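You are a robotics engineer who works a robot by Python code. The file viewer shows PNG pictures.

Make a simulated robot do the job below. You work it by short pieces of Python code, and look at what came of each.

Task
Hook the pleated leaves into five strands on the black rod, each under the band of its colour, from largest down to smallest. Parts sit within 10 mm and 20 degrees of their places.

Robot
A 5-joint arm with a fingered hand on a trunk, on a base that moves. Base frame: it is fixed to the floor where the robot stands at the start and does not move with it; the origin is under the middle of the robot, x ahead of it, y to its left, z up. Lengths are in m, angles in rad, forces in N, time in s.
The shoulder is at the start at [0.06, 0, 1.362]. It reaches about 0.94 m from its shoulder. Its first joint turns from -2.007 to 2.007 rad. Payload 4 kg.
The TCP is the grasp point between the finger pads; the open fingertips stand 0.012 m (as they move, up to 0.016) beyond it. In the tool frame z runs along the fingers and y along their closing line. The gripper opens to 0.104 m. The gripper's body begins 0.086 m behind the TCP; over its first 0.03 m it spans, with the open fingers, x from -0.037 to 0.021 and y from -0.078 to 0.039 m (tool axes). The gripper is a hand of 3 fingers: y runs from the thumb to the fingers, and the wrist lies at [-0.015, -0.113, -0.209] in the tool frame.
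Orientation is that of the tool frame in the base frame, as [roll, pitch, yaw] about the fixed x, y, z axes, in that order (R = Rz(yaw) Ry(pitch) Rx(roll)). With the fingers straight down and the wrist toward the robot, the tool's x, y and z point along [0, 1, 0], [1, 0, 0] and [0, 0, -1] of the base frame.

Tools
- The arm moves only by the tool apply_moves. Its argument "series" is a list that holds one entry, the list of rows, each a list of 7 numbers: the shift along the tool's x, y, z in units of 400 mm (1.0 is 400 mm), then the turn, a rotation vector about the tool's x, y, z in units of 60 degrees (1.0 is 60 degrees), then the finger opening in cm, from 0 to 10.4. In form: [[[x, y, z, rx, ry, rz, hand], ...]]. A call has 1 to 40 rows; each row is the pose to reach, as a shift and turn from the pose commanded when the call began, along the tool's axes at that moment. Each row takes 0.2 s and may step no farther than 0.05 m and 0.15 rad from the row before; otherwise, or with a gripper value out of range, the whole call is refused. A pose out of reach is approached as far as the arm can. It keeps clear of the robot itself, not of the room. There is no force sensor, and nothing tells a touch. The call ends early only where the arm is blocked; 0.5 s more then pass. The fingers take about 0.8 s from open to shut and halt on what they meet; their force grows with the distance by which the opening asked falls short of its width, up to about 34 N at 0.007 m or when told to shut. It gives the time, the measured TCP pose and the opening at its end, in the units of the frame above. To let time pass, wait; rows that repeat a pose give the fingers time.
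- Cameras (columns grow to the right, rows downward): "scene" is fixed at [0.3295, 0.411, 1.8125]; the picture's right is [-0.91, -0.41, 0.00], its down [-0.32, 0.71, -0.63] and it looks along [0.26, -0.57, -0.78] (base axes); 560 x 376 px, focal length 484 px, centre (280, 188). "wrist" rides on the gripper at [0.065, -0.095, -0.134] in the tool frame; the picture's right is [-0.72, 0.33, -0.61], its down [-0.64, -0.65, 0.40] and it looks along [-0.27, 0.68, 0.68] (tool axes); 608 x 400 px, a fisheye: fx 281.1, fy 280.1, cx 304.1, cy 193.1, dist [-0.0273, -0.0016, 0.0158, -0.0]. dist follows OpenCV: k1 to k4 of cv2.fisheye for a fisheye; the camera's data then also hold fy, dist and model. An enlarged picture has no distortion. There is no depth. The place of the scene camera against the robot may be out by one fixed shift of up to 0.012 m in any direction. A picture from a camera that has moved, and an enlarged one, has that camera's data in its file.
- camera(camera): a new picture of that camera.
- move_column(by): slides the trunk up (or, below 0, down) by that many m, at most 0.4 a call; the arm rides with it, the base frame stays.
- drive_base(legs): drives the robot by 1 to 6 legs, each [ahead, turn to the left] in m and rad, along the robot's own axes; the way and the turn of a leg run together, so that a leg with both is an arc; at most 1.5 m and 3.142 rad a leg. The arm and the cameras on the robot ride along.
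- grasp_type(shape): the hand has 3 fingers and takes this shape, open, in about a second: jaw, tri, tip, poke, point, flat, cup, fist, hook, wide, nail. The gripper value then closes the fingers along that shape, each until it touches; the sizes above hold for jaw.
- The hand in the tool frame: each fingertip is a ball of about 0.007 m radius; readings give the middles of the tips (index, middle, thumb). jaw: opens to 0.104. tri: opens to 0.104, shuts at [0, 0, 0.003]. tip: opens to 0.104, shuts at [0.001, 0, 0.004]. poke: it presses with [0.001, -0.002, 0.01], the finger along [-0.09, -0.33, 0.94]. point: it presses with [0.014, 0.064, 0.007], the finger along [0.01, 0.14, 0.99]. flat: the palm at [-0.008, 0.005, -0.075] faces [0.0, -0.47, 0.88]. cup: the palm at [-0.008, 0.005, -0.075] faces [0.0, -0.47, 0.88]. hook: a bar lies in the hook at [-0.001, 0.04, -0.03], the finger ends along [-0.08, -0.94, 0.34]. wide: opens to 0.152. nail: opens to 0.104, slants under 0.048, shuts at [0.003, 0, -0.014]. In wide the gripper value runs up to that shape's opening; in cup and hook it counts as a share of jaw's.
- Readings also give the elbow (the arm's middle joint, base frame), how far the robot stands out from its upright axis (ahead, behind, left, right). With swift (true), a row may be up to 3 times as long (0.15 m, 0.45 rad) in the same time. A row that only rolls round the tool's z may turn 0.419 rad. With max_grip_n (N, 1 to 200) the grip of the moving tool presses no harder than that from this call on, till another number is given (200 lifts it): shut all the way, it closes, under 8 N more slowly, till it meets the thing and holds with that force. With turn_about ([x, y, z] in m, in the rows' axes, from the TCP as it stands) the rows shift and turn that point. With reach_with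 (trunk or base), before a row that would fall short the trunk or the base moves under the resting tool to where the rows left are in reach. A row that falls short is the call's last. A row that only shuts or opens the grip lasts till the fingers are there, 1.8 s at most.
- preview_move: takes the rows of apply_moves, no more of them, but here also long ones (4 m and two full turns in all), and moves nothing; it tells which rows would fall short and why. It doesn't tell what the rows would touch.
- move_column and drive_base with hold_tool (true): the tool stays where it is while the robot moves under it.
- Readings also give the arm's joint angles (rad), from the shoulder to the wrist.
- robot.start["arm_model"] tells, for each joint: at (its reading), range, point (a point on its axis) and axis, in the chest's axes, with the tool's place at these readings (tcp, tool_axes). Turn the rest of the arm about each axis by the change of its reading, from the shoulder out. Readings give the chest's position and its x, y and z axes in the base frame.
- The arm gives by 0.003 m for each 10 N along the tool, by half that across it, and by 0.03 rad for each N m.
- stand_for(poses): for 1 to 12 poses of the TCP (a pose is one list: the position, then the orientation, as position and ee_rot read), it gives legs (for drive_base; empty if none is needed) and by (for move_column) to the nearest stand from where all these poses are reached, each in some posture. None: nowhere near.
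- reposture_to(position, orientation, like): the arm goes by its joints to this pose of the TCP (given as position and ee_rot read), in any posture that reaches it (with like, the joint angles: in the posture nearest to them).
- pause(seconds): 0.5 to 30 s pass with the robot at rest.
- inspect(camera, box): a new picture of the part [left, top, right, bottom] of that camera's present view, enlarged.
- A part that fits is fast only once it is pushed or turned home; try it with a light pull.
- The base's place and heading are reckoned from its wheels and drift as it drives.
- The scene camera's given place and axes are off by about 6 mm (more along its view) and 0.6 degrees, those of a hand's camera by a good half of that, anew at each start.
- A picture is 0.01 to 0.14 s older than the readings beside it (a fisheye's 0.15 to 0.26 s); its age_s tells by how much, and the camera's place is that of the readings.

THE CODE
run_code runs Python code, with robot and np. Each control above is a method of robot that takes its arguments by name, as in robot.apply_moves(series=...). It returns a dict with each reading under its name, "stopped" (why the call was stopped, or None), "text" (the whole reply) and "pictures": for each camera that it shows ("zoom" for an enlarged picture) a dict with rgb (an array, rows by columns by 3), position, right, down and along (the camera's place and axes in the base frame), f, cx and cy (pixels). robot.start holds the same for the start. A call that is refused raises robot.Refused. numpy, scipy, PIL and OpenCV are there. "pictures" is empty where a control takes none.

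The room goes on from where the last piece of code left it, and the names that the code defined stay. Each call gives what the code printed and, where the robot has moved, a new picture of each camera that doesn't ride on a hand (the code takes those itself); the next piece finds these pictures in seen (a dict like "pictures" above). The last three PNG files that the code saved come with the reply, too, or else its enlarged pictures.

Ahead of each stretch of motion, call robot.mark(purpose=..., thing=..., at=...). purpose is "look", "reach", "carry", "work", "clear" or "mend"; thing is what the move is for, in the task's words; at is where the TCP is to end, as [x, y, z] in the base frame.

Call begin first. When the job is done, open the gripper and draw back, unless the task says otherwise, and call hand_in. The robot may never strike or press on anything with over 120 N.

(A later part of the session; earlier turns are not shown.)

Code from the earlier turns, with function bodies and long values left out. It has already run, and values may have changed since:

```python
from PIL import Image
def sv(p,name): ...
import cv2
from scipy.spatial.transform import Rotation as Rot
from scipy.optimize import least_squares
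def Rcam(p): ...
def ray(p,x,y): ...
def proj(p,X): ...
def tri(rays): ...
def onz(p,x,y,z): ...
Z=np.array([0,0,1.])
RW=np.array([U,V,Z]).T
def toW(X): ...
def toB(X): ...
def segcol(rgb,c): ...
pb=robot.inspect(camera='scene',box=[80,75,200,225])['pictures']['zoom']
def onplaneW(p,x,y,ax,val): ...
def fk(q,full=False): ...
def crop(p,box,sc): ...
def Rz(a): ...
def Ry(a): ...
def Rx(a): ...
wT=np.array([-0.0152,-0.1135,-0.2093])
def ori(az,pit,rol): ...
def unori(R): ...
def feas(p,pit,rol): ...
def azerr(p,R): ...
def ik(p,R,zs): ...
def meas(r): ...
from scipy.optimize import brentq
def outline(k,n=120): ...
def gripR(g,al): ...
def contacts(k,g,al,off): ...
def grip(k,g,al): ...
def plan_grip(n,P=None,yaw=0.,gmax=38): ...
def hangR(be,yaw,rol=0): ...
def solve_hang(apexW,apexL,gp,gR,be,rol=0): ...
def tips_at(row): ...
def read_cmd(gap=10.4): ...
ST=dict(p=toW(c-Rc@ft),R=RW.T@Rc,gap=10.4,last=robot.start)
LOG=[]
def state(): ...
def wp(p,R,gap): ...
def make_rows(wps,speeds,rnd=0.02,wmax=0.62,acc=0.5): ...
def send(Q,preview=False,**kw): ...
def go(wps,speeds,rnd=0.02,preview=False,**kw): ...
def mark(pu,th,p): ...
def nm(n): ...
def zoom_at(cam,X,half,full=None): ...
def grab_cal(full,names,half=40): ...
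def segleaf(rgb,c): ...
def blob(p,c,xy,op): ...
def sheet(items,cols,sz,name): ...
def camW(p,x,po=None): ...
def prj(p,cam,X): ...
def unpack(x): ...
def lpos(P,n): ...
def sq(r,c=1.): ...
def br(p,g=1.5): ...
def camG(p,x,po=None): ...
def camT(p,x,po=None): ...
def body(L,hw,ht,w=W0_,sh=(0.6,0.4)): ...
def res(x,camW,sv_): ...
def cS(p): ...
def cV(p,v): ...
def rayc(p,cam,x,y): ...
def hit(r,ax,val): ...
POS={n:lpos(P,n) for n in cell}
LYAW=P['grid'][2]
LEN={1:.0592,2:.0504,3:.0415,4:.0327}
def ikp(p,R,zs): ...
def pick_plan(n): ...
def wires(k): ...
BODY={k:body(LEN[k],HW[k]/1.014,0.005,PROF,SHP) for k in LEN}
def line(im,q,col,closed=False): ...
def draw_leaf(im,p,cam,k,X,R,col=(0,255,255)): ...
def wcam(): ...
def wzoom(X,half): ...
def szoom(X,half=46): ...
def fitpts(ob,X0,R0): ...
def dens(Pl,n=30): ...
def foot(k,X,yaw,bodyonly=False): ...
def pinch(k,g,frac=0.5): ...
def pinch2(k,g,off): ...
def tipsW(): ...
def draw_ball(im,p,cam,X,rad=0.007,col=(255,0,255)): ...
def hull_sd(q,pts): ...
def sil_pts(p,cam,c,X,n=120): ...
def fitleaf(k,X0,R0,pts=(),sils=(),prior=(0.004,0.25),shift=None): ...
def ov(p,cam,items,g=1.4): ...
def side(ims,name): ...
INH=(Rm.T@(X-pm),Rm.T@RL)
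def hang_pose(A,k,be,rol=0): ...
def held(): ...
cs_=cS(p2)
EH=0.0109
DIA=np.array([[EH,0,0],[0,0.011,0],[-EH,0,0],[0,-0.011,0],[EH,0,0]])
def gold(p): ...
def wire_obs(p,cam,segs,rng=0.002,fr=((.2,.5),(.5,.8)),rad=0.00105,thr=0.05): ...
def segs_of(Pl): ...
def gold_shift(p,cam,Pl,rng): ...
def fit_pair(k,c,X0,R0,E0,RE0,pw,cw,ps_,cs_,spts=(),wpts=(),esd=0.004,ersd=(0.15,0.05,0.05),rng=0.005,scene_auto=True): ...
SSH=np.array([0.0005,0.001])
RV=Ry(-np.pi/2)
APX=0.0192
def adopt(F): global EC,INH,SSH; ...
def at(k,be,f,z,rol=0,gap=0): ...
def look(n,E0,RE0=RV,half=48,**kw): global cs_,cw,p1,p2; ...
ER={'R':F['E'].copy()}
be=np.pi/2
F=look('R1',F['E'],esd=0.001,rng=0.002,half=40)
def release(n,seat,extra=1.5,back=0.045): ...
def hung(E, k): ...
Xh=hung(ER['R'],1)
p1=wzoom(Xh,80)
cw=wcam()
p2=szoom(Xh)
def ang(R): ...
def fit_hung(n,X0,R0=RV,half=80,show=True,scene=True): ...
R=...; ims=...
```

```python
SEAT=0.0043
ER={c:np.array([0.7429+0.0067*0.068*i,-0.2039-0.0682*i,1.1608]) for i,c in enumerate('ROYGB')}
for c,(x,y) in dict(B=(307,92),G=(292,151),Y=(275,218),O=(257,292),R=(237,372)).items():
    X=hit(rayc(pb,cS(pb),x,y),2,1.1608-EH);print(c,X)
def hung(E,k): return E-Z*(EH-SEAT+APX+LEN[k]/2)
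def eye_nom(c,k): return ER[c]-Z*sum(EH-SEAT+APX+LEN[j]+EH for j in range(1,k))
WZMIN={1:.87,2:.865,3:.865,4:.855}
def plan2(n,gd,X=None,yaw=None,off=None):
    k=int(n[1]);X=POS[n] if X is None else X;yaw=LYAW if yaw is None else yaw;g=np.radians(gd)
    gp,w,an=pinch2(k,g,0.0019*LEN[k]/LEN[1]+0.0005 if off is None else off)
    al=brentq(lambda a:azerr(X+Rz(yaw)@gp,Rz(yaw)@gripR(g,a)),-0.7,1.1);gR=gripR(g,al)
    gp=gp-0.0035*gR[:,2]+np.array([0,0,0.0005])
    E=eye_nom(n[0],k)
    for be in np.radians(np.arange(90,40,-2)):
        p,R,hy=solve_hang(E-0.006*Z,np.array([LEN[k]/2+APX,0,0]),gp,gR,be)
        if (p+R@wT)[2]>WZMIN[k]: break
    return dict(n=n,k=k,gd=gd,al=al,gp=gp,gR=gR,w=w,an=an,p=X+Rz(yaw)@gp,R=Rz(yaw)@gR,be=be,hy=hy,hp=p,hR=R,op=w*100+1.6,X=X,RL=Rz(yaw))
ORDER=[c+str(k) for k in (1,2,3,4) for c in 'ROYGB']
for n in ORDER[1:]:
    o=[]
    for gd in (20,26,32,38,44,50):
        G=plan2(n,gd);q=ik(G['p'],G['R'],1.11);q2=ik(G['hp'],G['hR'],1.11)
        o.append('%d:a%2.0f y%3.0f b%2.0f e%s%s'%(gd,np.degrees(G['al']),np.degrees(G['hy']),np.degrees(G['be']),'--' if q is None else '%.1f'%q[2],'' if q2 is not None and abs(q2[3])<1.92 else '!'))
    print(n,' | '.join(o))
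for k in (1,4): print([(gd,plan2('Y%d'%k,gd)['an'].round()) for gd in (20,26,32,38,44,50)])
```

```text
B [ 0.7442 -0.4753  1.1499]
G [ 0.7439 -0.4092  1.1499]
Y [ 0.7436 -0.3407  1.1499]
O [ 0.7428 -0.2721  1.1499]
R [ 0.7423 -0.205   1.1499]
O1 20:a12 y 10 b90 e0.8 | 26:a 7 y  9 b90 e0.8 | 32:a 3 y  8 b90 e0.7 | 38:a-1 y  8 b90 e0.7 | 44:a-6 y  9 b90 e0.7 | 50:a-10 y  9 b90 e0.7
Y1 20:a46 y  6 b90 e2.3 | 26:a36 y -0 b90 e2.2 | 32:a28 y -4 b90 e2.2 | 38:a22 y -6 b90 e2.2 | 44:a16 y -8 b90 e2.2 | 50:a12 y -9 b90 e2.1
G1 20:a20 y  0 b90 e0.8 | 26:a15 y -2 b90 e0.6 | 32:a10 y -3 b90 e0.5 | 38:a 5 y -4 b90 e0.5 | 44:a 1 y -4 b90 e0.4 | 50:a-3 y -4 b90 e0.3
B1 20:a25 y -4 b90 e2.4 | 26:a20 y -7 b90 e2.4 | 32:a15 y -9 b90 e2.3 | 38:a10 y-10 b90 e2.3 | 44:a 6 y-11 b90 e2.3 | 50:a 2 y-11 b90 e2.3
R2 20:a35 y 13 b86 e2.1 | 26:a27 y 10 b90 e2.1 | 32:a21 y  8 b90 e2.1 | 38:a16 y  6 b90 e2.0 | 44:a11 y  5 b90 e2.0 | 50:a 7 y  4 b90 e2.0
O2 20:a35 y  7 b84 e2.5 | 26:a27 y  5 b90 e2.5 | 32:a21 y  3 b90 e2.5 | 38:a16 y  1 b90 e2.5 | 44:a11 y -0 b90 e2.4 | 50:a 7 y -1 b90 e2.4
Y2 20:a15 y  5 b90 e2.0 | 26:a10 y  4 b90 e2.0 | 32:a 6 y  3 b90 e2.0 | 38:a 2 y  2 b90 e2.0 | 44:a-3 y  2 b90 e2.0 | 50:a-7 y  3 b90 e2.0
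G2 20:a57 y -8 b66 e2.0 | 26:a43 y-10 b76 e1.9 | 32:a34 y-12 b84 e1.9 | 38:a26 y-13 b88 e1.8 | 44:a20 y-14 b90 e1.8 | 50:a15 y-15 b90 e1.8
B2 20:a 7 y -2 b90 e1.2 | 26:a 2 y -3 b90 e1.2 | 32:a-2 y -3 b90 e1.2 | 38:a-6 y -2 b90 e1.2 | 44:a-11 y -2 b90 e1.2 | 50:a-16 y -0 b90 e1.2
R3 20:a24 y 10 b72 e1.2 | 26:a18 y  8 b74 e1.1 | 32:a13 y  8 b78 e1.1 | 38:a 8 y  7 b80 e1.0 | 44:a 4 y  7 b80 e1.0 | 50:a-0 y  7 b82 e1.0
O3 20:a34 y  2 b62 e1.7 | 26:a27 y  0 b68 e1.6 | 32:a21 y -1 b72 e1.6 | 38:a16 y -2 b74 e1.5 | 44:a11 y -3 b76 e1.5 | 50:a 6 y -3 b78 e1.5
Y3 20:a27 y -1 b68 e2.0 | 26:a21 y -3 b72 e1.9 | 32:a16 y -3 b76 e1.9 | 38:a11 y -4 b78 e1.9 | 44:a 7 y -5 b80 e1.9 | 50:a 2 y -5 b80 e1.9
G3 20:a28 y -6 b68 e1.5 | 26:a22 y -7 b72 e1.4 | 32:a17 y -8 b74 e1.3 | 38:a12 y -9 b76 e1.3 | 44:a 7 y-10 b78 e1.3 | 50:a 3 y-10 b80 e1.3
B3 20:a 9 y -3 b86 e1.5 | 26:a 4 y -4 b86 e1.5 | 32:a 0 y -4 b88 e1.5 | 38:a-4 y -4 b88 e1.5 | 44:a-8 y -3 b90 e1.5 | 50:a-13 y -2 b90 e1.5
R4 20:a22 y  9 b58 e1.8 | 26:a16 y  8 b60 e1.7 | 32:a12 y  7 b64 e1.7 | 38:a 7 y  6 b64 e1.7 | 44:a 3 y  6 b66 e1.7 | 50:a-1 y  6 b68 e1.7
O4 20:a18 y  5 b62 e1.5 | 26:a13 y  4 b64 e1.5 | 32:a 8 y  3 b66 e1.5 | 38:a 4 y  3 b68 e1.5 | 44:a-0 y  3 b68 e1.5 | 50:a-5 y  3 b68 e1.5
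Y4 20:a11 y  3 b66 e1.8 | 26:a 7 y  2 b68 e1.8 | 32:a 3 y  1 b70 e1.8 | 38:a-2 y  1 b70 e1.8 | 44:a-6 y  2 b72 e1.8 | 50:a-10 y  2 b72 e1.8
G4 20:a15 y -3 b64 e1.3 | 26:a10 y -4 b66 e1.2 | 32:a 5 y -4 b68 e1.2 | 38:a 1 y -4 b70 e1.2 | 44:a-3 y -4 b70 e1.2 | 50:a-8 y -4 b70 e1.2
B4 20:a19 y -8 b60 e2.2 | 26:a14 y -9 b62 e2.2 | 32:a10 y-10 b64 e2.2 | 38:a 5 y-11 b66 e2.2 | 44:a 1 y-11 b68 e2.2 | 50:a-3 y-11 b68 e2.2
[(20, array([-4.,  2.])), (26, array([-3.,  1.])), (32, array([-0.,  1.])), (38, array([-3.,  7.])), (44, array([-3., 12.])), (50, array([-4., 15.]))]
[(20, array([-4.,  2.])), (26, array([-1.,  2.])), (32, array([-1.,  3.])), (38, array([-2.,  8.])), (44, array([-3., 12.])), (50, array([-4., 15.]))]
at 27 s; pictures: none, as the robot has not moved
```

```python
GD=dict(O1=30,Y1=28,G1=24,B1=24,R2=42,O2=38,Y2=32,G2=30,B2=30,R3=40,O3=36,Y3=34,G3=32,B3=32,R4=40,O4=38,Y4=36,G4=36,B4=36)
for n in POS: POS[n][2]=0.7997
SAG=np.array([-0.0005,0,-0.0007])
def fit_lying(n,X0,R0,pics,zsd=0.001,tsd=0.03):
    k=int(n[1]);ims=[(p,cam,sil_pts(p,cam,n[0],X0),w) for p,cam,w in pics]
    def rb(d,c): return np.sign(d)*c*np.sqrt(np.log1p((d/c)**2))
    def un(x): return X0+x[:3],Rot.from_rotvec(x[3:6]).as_matrix()@R0
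    def f(x,cc):
        X,R=un(x);o=[]
        for p,cam,cs,w in ims:
            if len(cs): d=hull_sd(prj(p,cam,X+BODY[k]@R.T),cs)/(p['f']/((X-cam[0])@cam[1][:,2])/1e3)+0.15;o.append(rb(d,np.where(d<0,cc,3*cc))/w)
        return np.concatenate(o+[x[:2]/0.01,x[2:3]/zsd,x[3:5]/tsd,x[5:6]/0.15])
    x=np.zeros(6)
    for cc in (1.2,0.4): x=least_squares(f,x,x_scale=[.001]*3+[.02]*3,args=(cc,),max_nfev=25).x
    return un(x)
def check_scene(n):
    p=szoom(POS[n]);X,R=fit_lying(n,POS[n],Rz(LYAW),[(p,cS(p),1.5)],zsd=0.0002);d=(X-POS[n])*1e3
    print(n,'scene: off its place by',d.round(1),'yaw %.1f'%np.degrees(np.arctan2(R[1,0],R[0,0])));return np.linalg.norm(d)<3.5,ov(p,cS(p),[(int(n[1]),POS[n],Rz(LYAW))],1.1)
def reach(n,G_=None,via=()):
    global G
    G=plan2(n,GD[n]) if G_ is None else G_;mark('reach',nm(n),G['p']);p=G['p']-SAG
    pre=p-G['R'][:,2]*0.02+Z*0.03
    Q=make_rows(list(via)+[wp(pre+0.01*Z,G['R'],G['op']),wp(p+0.012*Z-0.008*G['R'][:,2],G['R'],G['op']),wp(p,G['R'],G['op'])],[0.22]*len(via)+[0.22,0.09,0.05],rnd=[0.03]*len(via)+[0.025,0.008,0])
    Q[:,5]=G['op'];t=send(Q,preview=True)
    if 'every row' not in t: raise RuntimeError(t)
    send(Q);return at_leaf(n)
def at_leaf(n):
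    pw=wzoom(G['X']+[0.012,0,0],75);cw=wcam();X,R=fit_lying(n,G['X'],G['RL'],[(pw,cw,1.0)]);d=(X-G['X'])*1e3
    print(n,'wrist: off by',d.round(1),'yaw %.1f'%np.degrees(np.arctan2(R[1,0],R[0,0])),'tips z',tipsW()[[0,2],2])
    G['Xm'],G['Rm']=X,R;G['ok']=np.linalg.norm(d)<3.5
    return ov(pw,cw,[(G['k'],G['X'],G['RL'])],1.5)
ok,im0=check_scene('O1')
mark('reach',nm('O1'),POS['O1'])
r=robot.move_column(by=-0.054);ST['last']=r;ST['p']=ST['p']-0.054*Z;print(r['chest position'])
c,Rc=read_cmd(ST['gap']);ft=np.array(r['fingertips']).mean(0);print('tracking',(toW(c-Rc@ft)-ST['p'])*1e3,Rot.from_matrix(RW.T@Rc@ST['R'].T).as_rotvec()*1e3)
if ok: side([reach('O1'),im0],'a.png')
```

```text
O1 scene: off its place by [-0.4  1.6  0. ] yaw 4.4
[-0.0005, 0.0001, 1.1077]
tracking [-0.8955  0.2371  0.8399] [ 0.1694 -0.4467 -0.0943]
t 31.9 n 18 p [ 0.5332 -0.644   0.8048] err mm [-0.6  0.4  0.4] mrad [-1.8 -4.  -1.8] gap 0.0622
O1 wrist: off by [-1.   2.7  1.4] yaw -6.9 tips z [0.8009 0.8019]
at 32 s; pictures: scene, a.png
```

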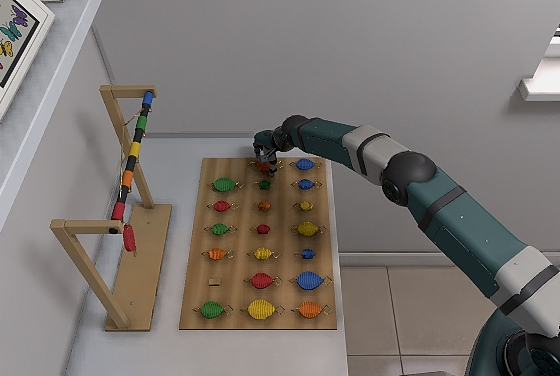

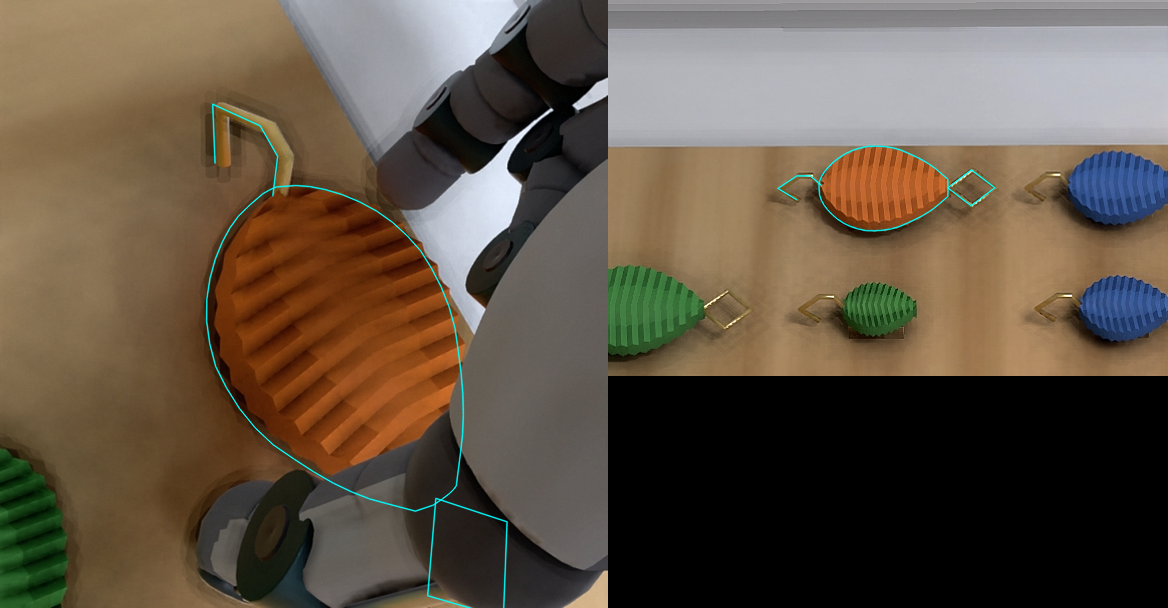

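```python
def close(n):
    global INH
    b=state();b[5]=0;r=send(np.array([b]),max_grip_n=6);pm,Rm=meas(r)
    t=np.array(r['fingertips']);INH=(Rm.T@(G['X']-pm),Rm.T@G['RL'])
    nom=G['R'].T@(G['X']-G['p']);INH[0][1]=nom[1]+(t[0,1]+t[2,1])/2
    print('gap',r['finger_gap'],'expected %.4f'%G['w']);return abs(r['finger_gap']-G['w']+0.002)<0.005
def carry(n,E,be,rol=0,so=0.025,zo=0.006):
    global EC
    k=int(n[1]);EC=np.array(E);tgt=at(k,be,-so,zo,rol);via=at(k,be,-so-0.03,zo,rol)
    mark('carry',nm(n),at(k,be,0,-0.006,rol));up=state();up[2]+=0.05
    Q=make_rows([up,via,tgt],[0.12,0.22,0.08],rnd=[0.03,0.025,0]);t=send(Q,preview=True)
    if 'every row' not in t: raise RuntimeError(t)
    send(Q)
if close('O1'):
    carry('O1',ER['O'],np.pi/2);F=look('O1',ER['O'],esd=0.002)
```

```text
t 33.2 n 1 p [ 0.5333 -0.6439  0.8046] err mm [-0.5  0.5  0.2] mrad [-0.1 -3.  -1.6] gap 0.0428
gap 0.0428 expected 0.0467
t 37.3 n 18 p [ 0.7142 -0.2784  1.1222] err mm [0.2 0.4 0.1] mrad [ 1.2 -0.3  0.4] gap 0.04
apex-eye mm [-23.2  -6.2   4.5] sd [0.4 0.2 0.1] eye [ 0.7441 -0.2721  1.1604] leaf ypr [9.4 0.5 1.5] eye ypr [-0.8  1.2 -0.1] n 16 7 dleaf [ 1.4 -1.7 -2. ] shift [0.9 0.5]
at 37 s; pictures: scene, a.png
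```

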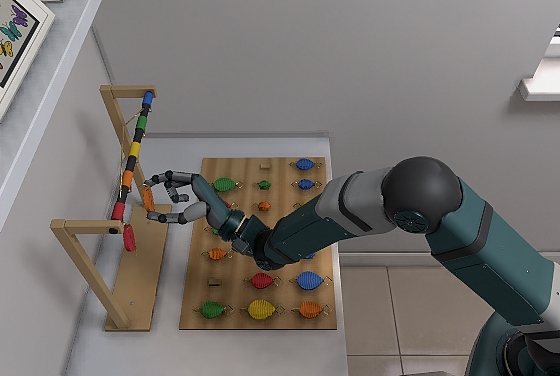

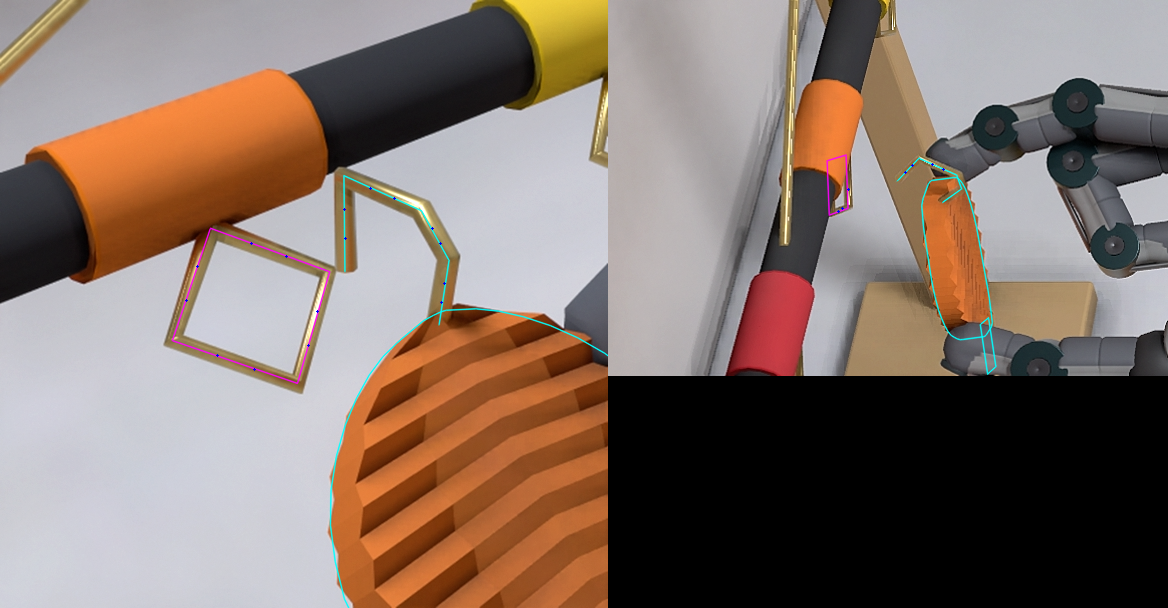

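```python
def insert(n,F,be,rol=0,zend=-0.006):
    k=int(n[1]);adopt(F)
    tf=0.0084*np.cos(be)*-1+0.0081*np.sin(be);tz=0.0084*np.sin(be)+0.0081*np.cos(be)   # tip ahead of / below the apex
    z0=min(tz-0.0025,0.0075)
    go([at(k,be,-tf-0.006,z0,rol),at(k,be,-tf,z0,rol),at(k,be,0.0,0.0015,rol),at(k,be,0.0,zend,rol)],[0.04,0.025,0.02,0.02],rnd=0.002)
    return look(n,F['E'],F['RE'],esd=0.0015,rng=0.003,half=40)
ER['O']=F['E'].copy();F=insert('O1',F,np.pi/2)
```

```text
t 38.9 n 7 p [ 0.7363 -0.2744  1.1131] err mm [-1.6 -0.6  1.6] mrad [-0.4 -6.4  1.8] gap 0.0423
apex-eye mm [ 0.4  2.9 -3.1] sd [0.4 0.2 0.2] eye [ 0.7439 -0.2743  1.159 ] leaf ypr [ 7.1  3.1 -2.2] eye ypr [-0.4  0.9 -0.5] n 16 5 dleaf [-0.5 -0.5  0. ] shift [0.4 1.1]
at 39 s; pictures: scene, a.png
```

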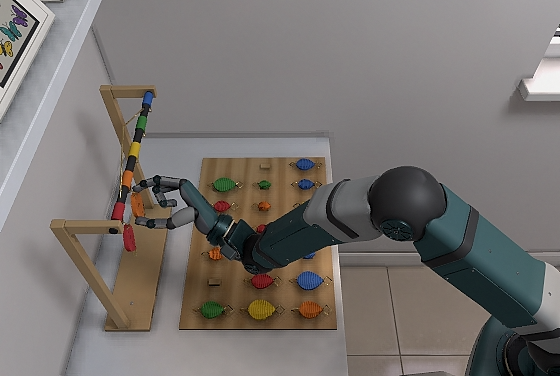

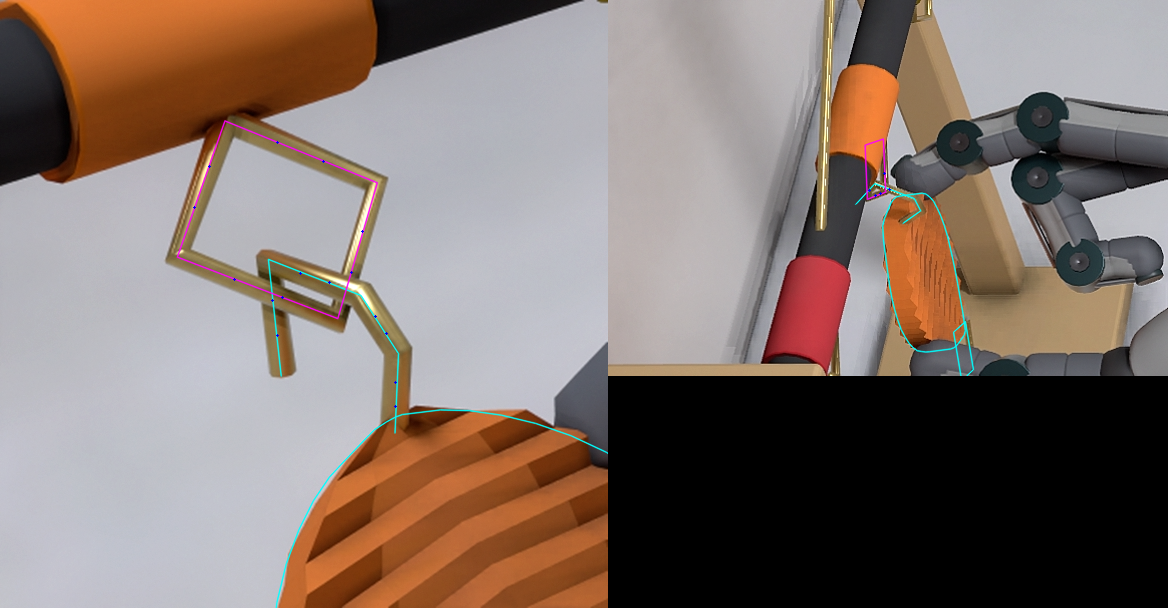

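```python
HUNG={'R1':(X,R)}
def finish(n,F,be,rol=0):
    k=int(n[1]);adopt(F);Ec=F['E'].copy()
    off=F['A']-F['E'];seat=state()
    if np.linalg.norm(off-[0,0,-0.0062])>0.0015: seat[:3]+=np.array([0,0,-0.0058])-off
    release(n,seat,extra=1.8)
    X,R,ims=fit_hung(n,hung(Ec,k),Rz(np.radians(ang(F['R'])[0]))@RV);HUNG[n]=(X,R);side(ims,'a.png')
finish('O1',F,np.pi/2)
```

```text
t 39.4 n 1 p [ 0.7361 -0.2755  1.1118] err mm [-1.4  1.2  2.9] mrad [ 2.3 -5.   2.6] gap 0.0427
t 41.7 n 5 p [ 0.6906 -0.2732  1.1084] err mm [-2.  -0.4 -0.5] mrad [ 4.4 -2.1 -1.4] gap 0.0614
O1 hangs at [ 0.7431 -0.2748  1.105 ] d [-0.8 -0.5  1.5] ypr [ 5.2  2.1 -1. ]
at 42 s; pictures: scene, a.png
```

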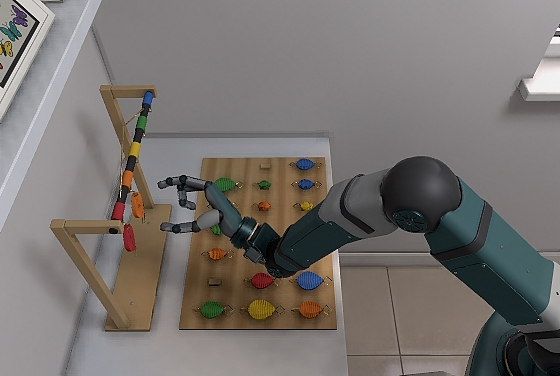

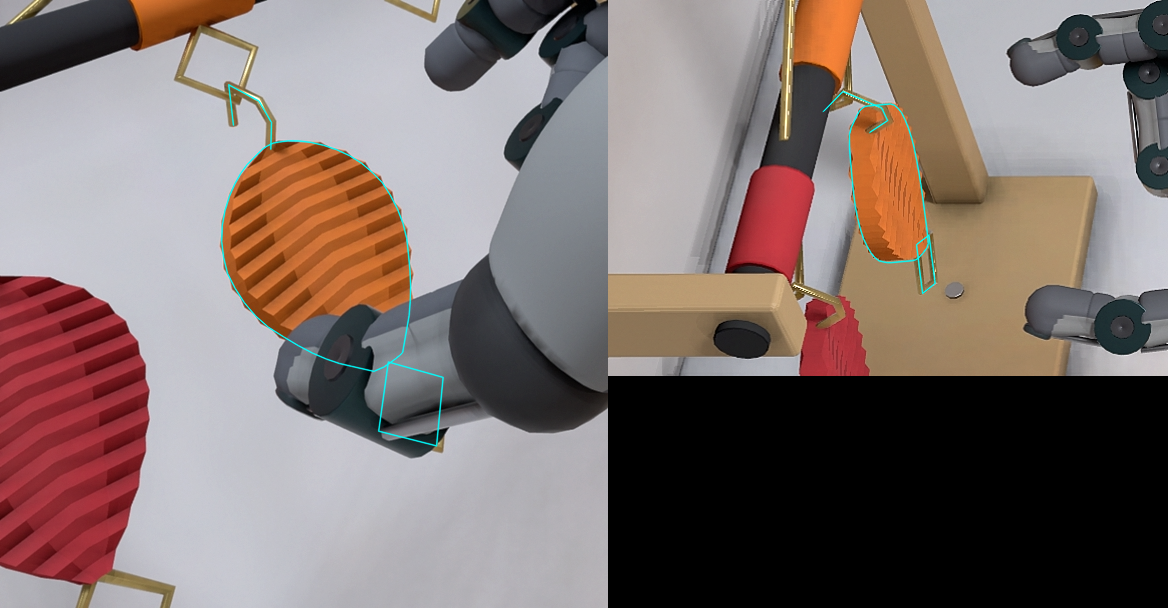

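```python
rc=robot.camera(camera='wrist');print(rc['text'],rc.keys())
def camdiff(p):
    g=camG(p,np.zeros(6),meas(ST['last']));t=camT(None,np.zeros(6),meas(ST['last']));c=camT(None,np.zeros(6),(ST['p'],ST['R']))
    return ((g[0]-t[0])*1e3).round(1),(Rot.from_matrix(g[1]@t[1].T).as_rotvec()*1e3).round(1),'vs cmd',((g[0]-c[0])*1e3).round(1),(Rot.from_matrix(g[1]@c[1].T).as_rotvec()*1e3).round(1)
print(camdiff(rc['pictures']['wrist']))
print(ST['last']['text'])
for a in LOG: print(((a[2]-a[0])*1e3).round(1),(Rot.from_matrix(a[3]@a[1].T).as_rotvec()*1e3).round(1),a[4]['clock'],a[4]['chest position'][2])
```

```text
taken dict_keys(['stopped', 'text', 'taken', 'pictures'])
(array([ 1.6, -0.4,  1.2]), array([0. , 0.7, 2.2]), 'vs cmd', array([-0.3, -0.5,  0.8]), array([ 4.5, -1.4,  0.8]))
clock: 41.7
position: [0.742, 0.0322, 1.1084]
ee_rot: [1.413, -1.021, 2.284]
finger_gap: 0.0614
shape: tip
fingertips: [[0.0005, 0.0372, 0.004], [-0.0088, -0.0035, -0.0479], [-0.0002, -0.0377, 0.0026]]
joint angles: [0.009, 0.799, 0.0, 1.866, 0.0, -1.482, 1.166]
elbow: [0.3277, -0.0038, 1.3192]
joints allow a turn about the tool's z of: [0.0, 0.0]
trunk travel left (down, up): [-0.621, 0.369]
robot x, y, heading: [0.0, -0.0001, 0.002]
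stands out: [0.774, 0.286, 0.326, 0.326]
chest position: [-0.0005, 0.0002, 1.1077]
chest axes: [[1.0, 0.0, -0.0001], [0.0, 1.0, -0.0001], [0.0001, 0.0001, 1.0]]
[-1.7  0.2 -1.3] [ 2.7  2.  -3.2] 5.9 1.1642
[-1.2  0.3 -1.4] [0.2 2.3 1.9] 8.2 1.1642
[-0.6 -0.1 -1.7] [1.5 3.6 0.9] 9.9 1.1642
[-1.3  0.5 -0.1] [ 0.4  0.1 -2.2] 11.7 1.1642
[ 0.1  1.1 -0.1] [ 3.1  2.4 -0.6] 14.7 1.1642
[ 0.4 -0.2  1.9] [-0.3 -3.9 -4.1] 15.9 1.1652
[-0.4 -0.3 -0.2] [ 2.6  1.5 -3.1] 16.7 1.165
[ 0.1 -1.5 -1.3] [ 2.6  1.5 -3.1] 17.9 1.1644
[0.7 0.1 0.7] [ 1.2 -5.7  2.6] 21.3 1.1644
[-1.   0.1 -0.3] [-3.4  4.5 -3.4] 22.3 1.1645
[1.  0.2 1.2] [ 1.3 -3.4  3.3] 24.0 1.1645
[-0.1 -0.7  2.6] [-0.1 -2.6  0.4] 24.5 1.1645
[-0.3 -0.6  0.2] [ 0.8 -0.9  0.3] 26.6 1.1645
[-0.6  0.4  0.4] [-1.8 -4.  -1.8] 31.9 1.1077
[-0.5  0.5  0.2] [-0.1 -3.  -1.6] 33.2 1.1077
[0.2 0.4 0.1] [ 1.2 -0.3  0.4] 37.3 1.1077
[-1.6 -0.6  1.6] [-0.4 -6.4  1.8] 38.9 1.1078
[-1.4  1.2  2.9] [ 2.3 -5.   2.6] 39.4 1.1077
[-2.  -0.4 -0.5] [ 4.4 -2.1 -1.4] 41.7 1.1077
at 42 s; pictures: none, as the robot has not moved
```

```python
def segleaf(rgb,c):
    f=cv2.GaussianBlur(rgb,(0,0),0.8).astype(float)+1;r,g,b=f[...,0],f[...,1],f[...,2]
    m={'R':(g/r<0.48)&(b/g>0.85),'O':(g/r>0.3)&(b/g<0.7)&(((g/r<0.62)&(b/r<0.36)&(r>125))|((g/r<0.56)&(b/r<0.2))),'Y':(g/r>0.72)&(b/g<0.36),'G':(g/r>1.15)&(g/b>1.2),'B':(b/r>1.45)&(b/g>1.25)}[c]
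    return cv2.morphologyEx(m.astype(np.uint8),cv2.MORPH_CLOSE,np.ones((5,5),np.uint8))
SAG=np.array([-0.0005,0,0.0006])
def fetch(n,E=None,RE=RV,be=None,rol=0,via=(),**kw):
    global F,BE,ROL
    ok,im0=check_scene(n)
    im=reach(n,via=via);side([im,im0],'b.png')
    if not G['ok']: print('leaf not as expected');return
    take(n,E,RE,be,rol,**kw)
def take(n,E=None,RE=RV,be=None,rol=0,zo=0.006,so=0.025):
    global F,BE,ROL
    if not close(n): print('odd gap');return
    E=ER[n[0]] if E is None else E;BE=G['be'] if be is None else be;ROL=rol
    carry(n,E,BE,rol,so,zo);F=look(n,E,RE,esd=0.002)
def finish(n,F,seat_tol=0.004):
    k=int(n[1]);adopt(F);Ec=F['E'].copy();off=F['A']-F['E'];seat=state()
    if np.linalg.norm(off-[0,0,-0.0062])>seat_tol: seat[:3]+=np.array([0,0,-0.006])-off
    release(n,seat,extra=1.8)
    X,R,ims=fit_hung(n,hung(Ec,k),Rz(np.radians(ang(F['R'])[0]))@RV);HUNG[n]=(X,R);side(ims,'c.png')
fetch('Y1')
```

```text
Y1 scene: off its place by [-0.3  0.3 -0. ] yaw -0.1
t 45.2 n 15 p [ 0.5284 -0.2167  0.8029] err mm [-0.9 -1.4  0.4] mrad [ 3.1 -1.3 -8.4] gap 0.0626
Y1 wrist: off by [ 0.3  0.3 -0.5] yaw 0.2 tips z [0.7994 0.7999]
t 46.9 n 1 p [ 0.5279 -0.2167  0.8029] err mm [-1.4 -1.4  0.4] mrad [ 4.6 -0.5 -8.3] gap 0.0403
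gap 0.0403 expected 0.0467
t 51.0 n 18 p [ 0.7147 -0.3435  1.1189] err mm [-0.8  0.1 -0.2] mrad [-1.   1.  -0.1] gap 0.0399
apex-eye mm [-27.5   0.8   6.3] sd [0.6 0.4 0.4] eye [ 0.744  -0.3415  1.1596] leaf ypr [-1.  -2.1  1.4] eye ypr [ 0.4 -0.2  0.2] n 6 5 dleaf [ 0.4 -0.1 -0.6] shift [0.5 1.4]
at 51 s; pictures: scene, b.png, a.png
```

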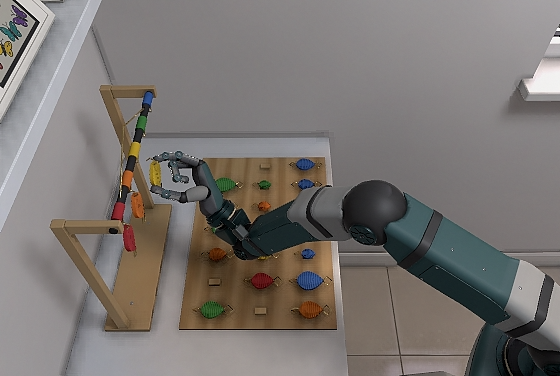

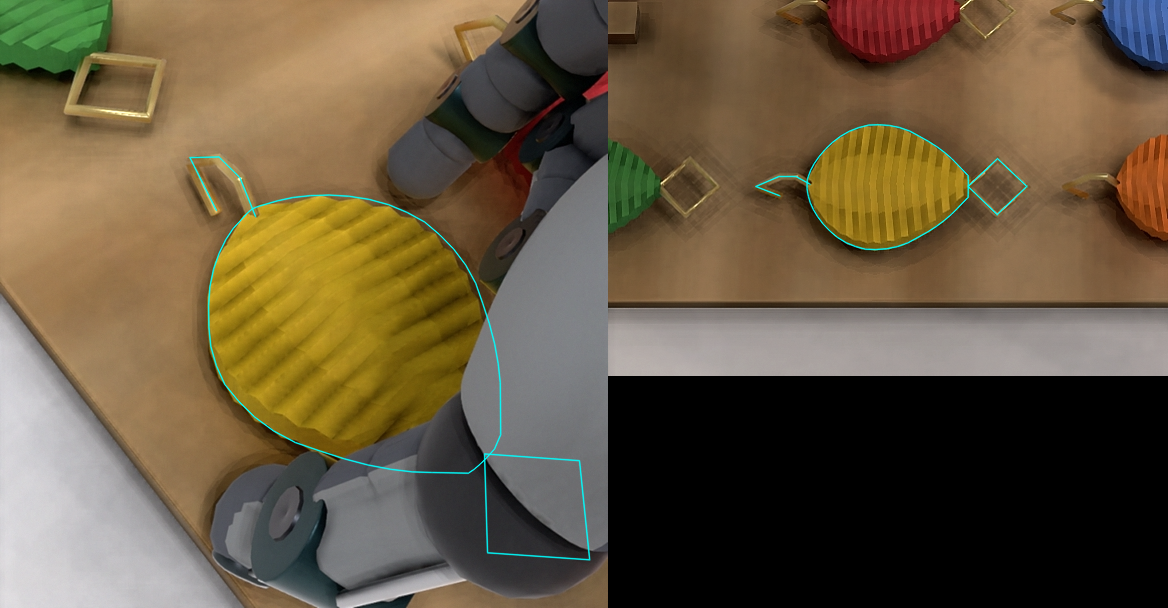

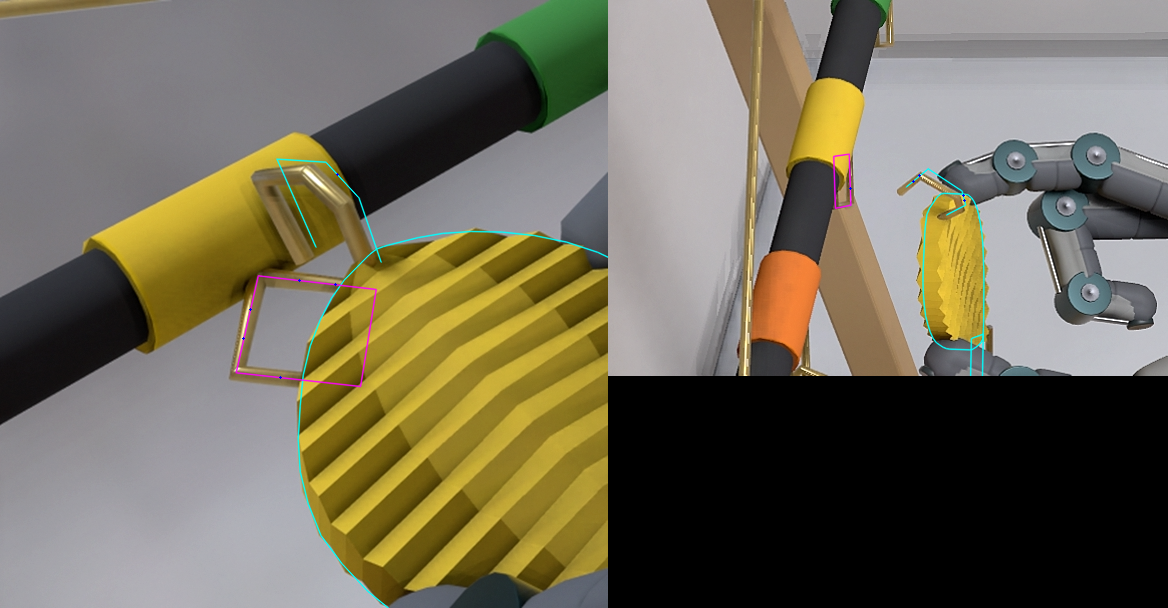

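```python
def refit(n,wh,sh=(),we=(),se=(),E=None,RE=None,esd=0.002):
    """wh/sh: hook points {index:xy} in the wrist / scene picture (scene x as in the side-by-side picture); we/se: eye points"""
    k=int(n[1]);h=wires(k)[0];X,RL=held();wh,sh,we,se=map(dict,(wh,sh,we,se))
    pts=[(p1,cw,h[i],xy) for i,xy in wh.items()]+[(p2,cs_,h[i],(xy[0]-608,xy[1])) for i,xy in sh.items()]
    X,RL,s=fitleaf(k,X,RL,pts,[(p1,cw,sil_pts(p1,cw,n[0],X))],prior=(0.002,0.12),shift=p2)
    E=F['E'] if E is None else E;RE=F['RE'] if RE is None else RE
    if we:
        sc=p1['f']/((E-cw[0])@cw[1][:,2]);d=np.mean([np.array(xy)-prj(p1,cw,E+RE@DIA[i])[0] for i,xy in we.items()],0);E=E+cw[1][:,:2]@d/sc
    F2=fit_pair(k,n[0],X,RL,E,RE,p1,cw,p2,cs_,wpts=[('h%d'%i,xy) for i,xy in wh.items()]+[('e%d'%i,xy) for i,xy in we.items()],
      spts=[('h%d'%i,(xy[0]-608,xy[1])) for i,xy in sh.items()]+[('e%d'%i,(xy[0]-608,xy[1])) for i,xy in se.items()],esd=esd,rng=0.0004)
    side(F2['ims'],'a.png');return F2
F=refit('Y1',{3:(259,178),4:(304,258),2:(306,172),1:(343,208)},{3:(921,175),4:(900,191)},we={1:(236,374),0:(256,275)})
```

```text
apex-eye mm [-25.7   3.2   6.8] sd [0.5 0.3 0.4] eye [ 0.7438 -0.3414  1.1594] leaf ypr [-2.4 -0.6 -2.2] eye ypr [ 0.9 -0.5 -0.4] n 6 5 dleaf [ 0.7 -0.3  0.3] shift [0.3 1.6]
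at 51 s; pictures: a.png
```

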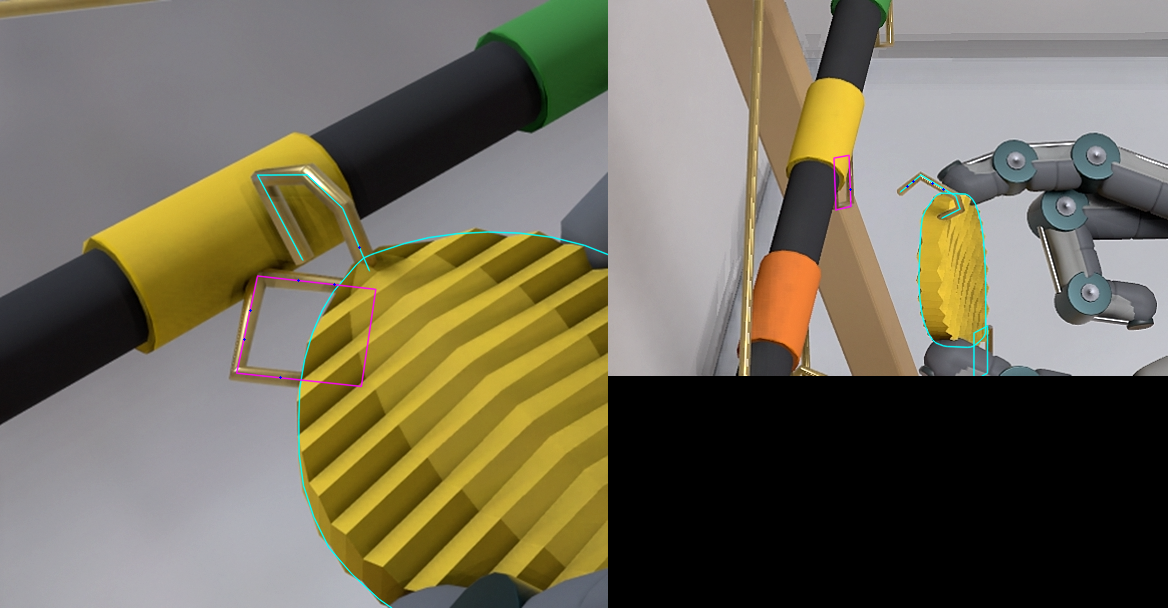

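```python
ER['Y']=F['E'].copy();F=insert('Y1',F,BE)
```

```text
t 52.8 n 7 p [ 0.7404 -0.3444  1.1066] err mm [-0.4  0.7  0.4] mrad [-1.4  1.6 -0.9] gap 0.0397
apex-eye mm [-0.  -0.5 -5.6] sd [1.2 0.6 0.8] eye [ 0.7441 -0.3401  1.1602] leaf ypr [-0.3 -0.2  0.1] eye ypr [ 0.6 -0.7 -0.1] n 14 3 dleaf [0.2 0.3 0.5] shift [0.9 0.7]
at 53 s; pictures: scene, a.png
```

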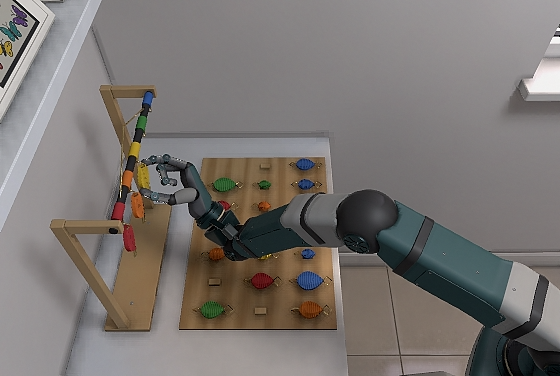

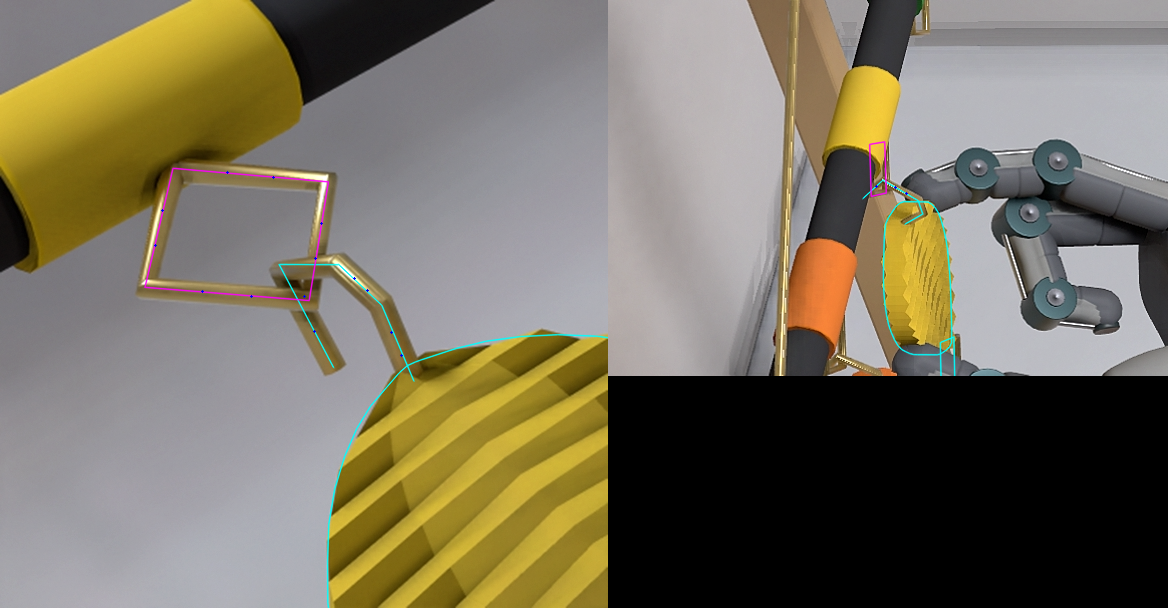

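```python
def close(n):
    global INH
    b=state();b[5]=0;r=send(np.array([b]),max_grip_n=6);pm,Rm=meas(r)
    t=np.array(r['fingertips']);INH=(Rm.T@(G['X']-pm),Rm.T@G['RL'])
    nom=G['R'].T@(G['X']-G['p']);INH[0][1]=nom[1]+(t[0,1]+t[2,1])/2
    print('gap',r['finger_gap'],'expected %.4f'%G['w']);return abs(r['finger_gap']-G['w']+0.004)<0.005
finish('Y1',F)
if abs(HUNG['Y1'][0][2]-1.105)<0.004: fetch('G1')
```

```text
t 54.9 n 5 p [ 0.6967 -0.3413  1.1056] err mm [ 0.7 -0.2 -0.6] mrad [ 0.2 -0.7  2.4] gap 0.0596
Y1 hangs at [ 0.7456 -0.342   1.1053] d [ 1.5 -1.9  0.6] ypr [ 1.6  0.3 -0.7]
G1 scene: off its place by [-0.6  0.5 -0. ] yaw 0.3
t 59.4 n 20 p [ 0.6405 -0.5722  0.8019] err mm [-1.3  0.2 -1.1] mrad [ 1.2 -1.3 -0.7] gap 0.0636
G1 wrist: off by [-0.5 -0.6 -0.4] yaw -0.6 tips z [0.7985 0.7992]
t 61.1 n 1 p [ 0.6411 -0.572   0.8022] err mm [-0.7  0.4 -0.8] mrad [ 0.2 -1.8 -1. ] gap 0.0409
gap 0.0409 expected 0.0466
t 65.2 n 18 p [ 0.7161 -0.4108  1.1207] err mm [-0.5  0.  -0.2] mrad [ 1.3  2.4 -1.2] gap 0.0401
apex-eye mm [-26.5   2.1   6.6] sd [0.5 0.3 0.2] eye [ 0.7446 -0.4092  1.1605] leaf ypr [-1.2 -0.5 -1.1] eye ypr [ 0.2  0.8 -0.3] n 14 7 dleaf [-0.3 -0.   0.5] shift [-0.3  1.9]
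at 65 s; pictures: scene, c.png, b.png, a.png
```

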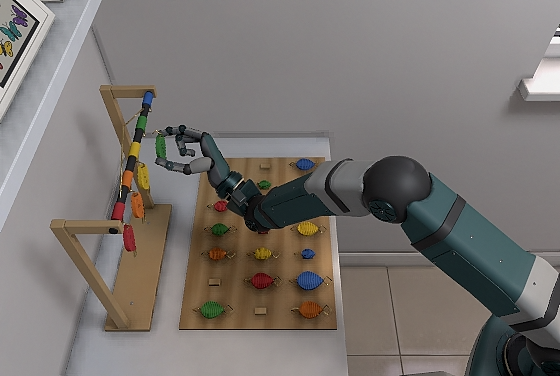

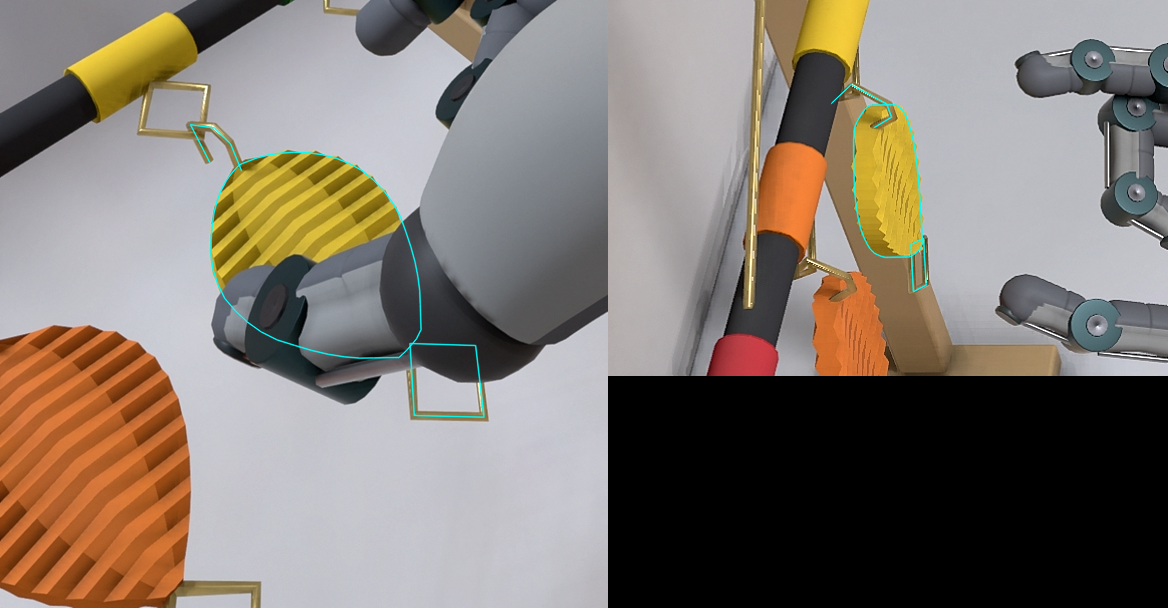

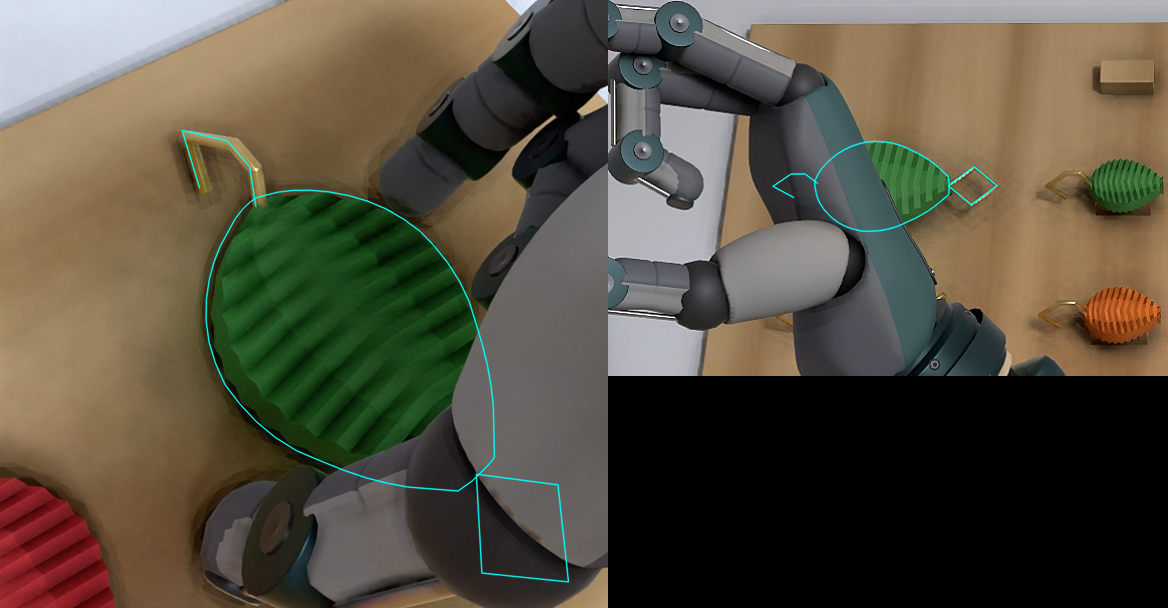

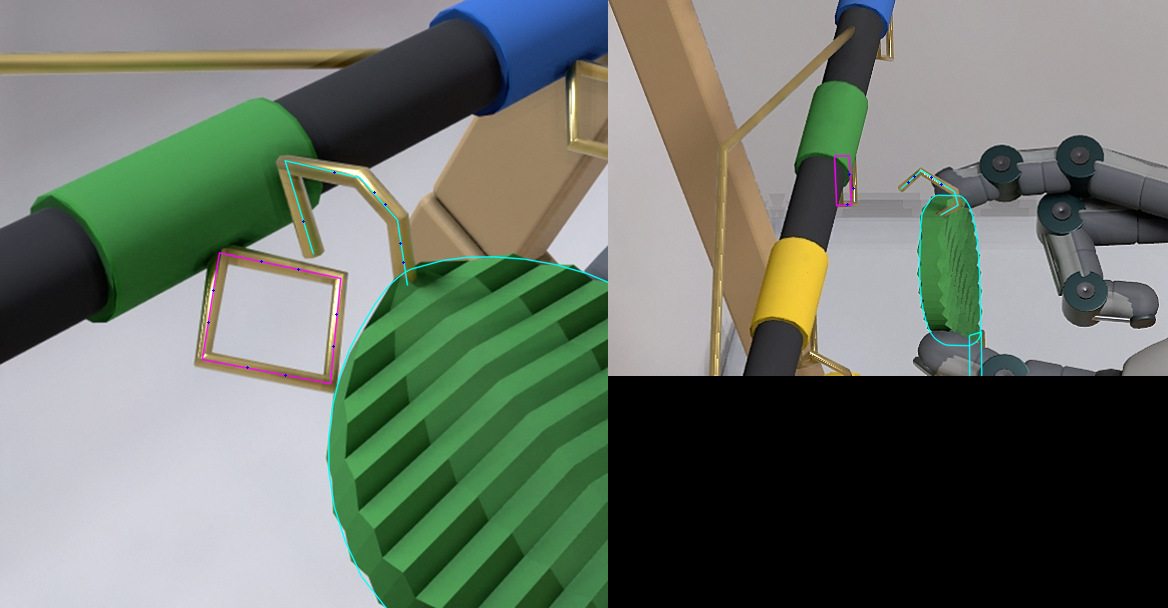

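```python
def side(ims,name):
    sm=name!='a.png'
    if sm: ims=[cv2.resize(i,(int(i.shape[1]*300/i.shape[0]),300),interpolation=cv2.INTER_AREA) for i in ims]
    elif len(ims)==2 and ims[1].shape[0]==376: ims=[ims[0],ims[1]]
    Hh=max(i.shape[0] for i in ims);Image.fromarray(np.concatenate([np.pad(i,((0,Hh-i.shape[0]),(0,0),(0,0))) for i in ims],1)).save(name)
ER['G']=F['E'].copy();F=insert('G1',F,BE)
```

```text
t 67.2 n 8 p [ 0.7429 -0.4117  1.108 ] err mm [ 0.1  0.3 -0.2] mrad [-2.1 -0.4 -2.9] gap 0.0401
apex-eye mm [ 1.5 -0.4 -4.5] sd [0.8 0.5 0.2] eye [ 0.7448 -0.4088  1.1594] leaf ypr [ 0.9  0.9 -0. ] eye ypr [-0.4  0.1  0.4] n 16 5 dleaf [ 0.3 -0.5  0.4] shift [0.7 0.9]
at 67 s; pictures: scene, a.png
```

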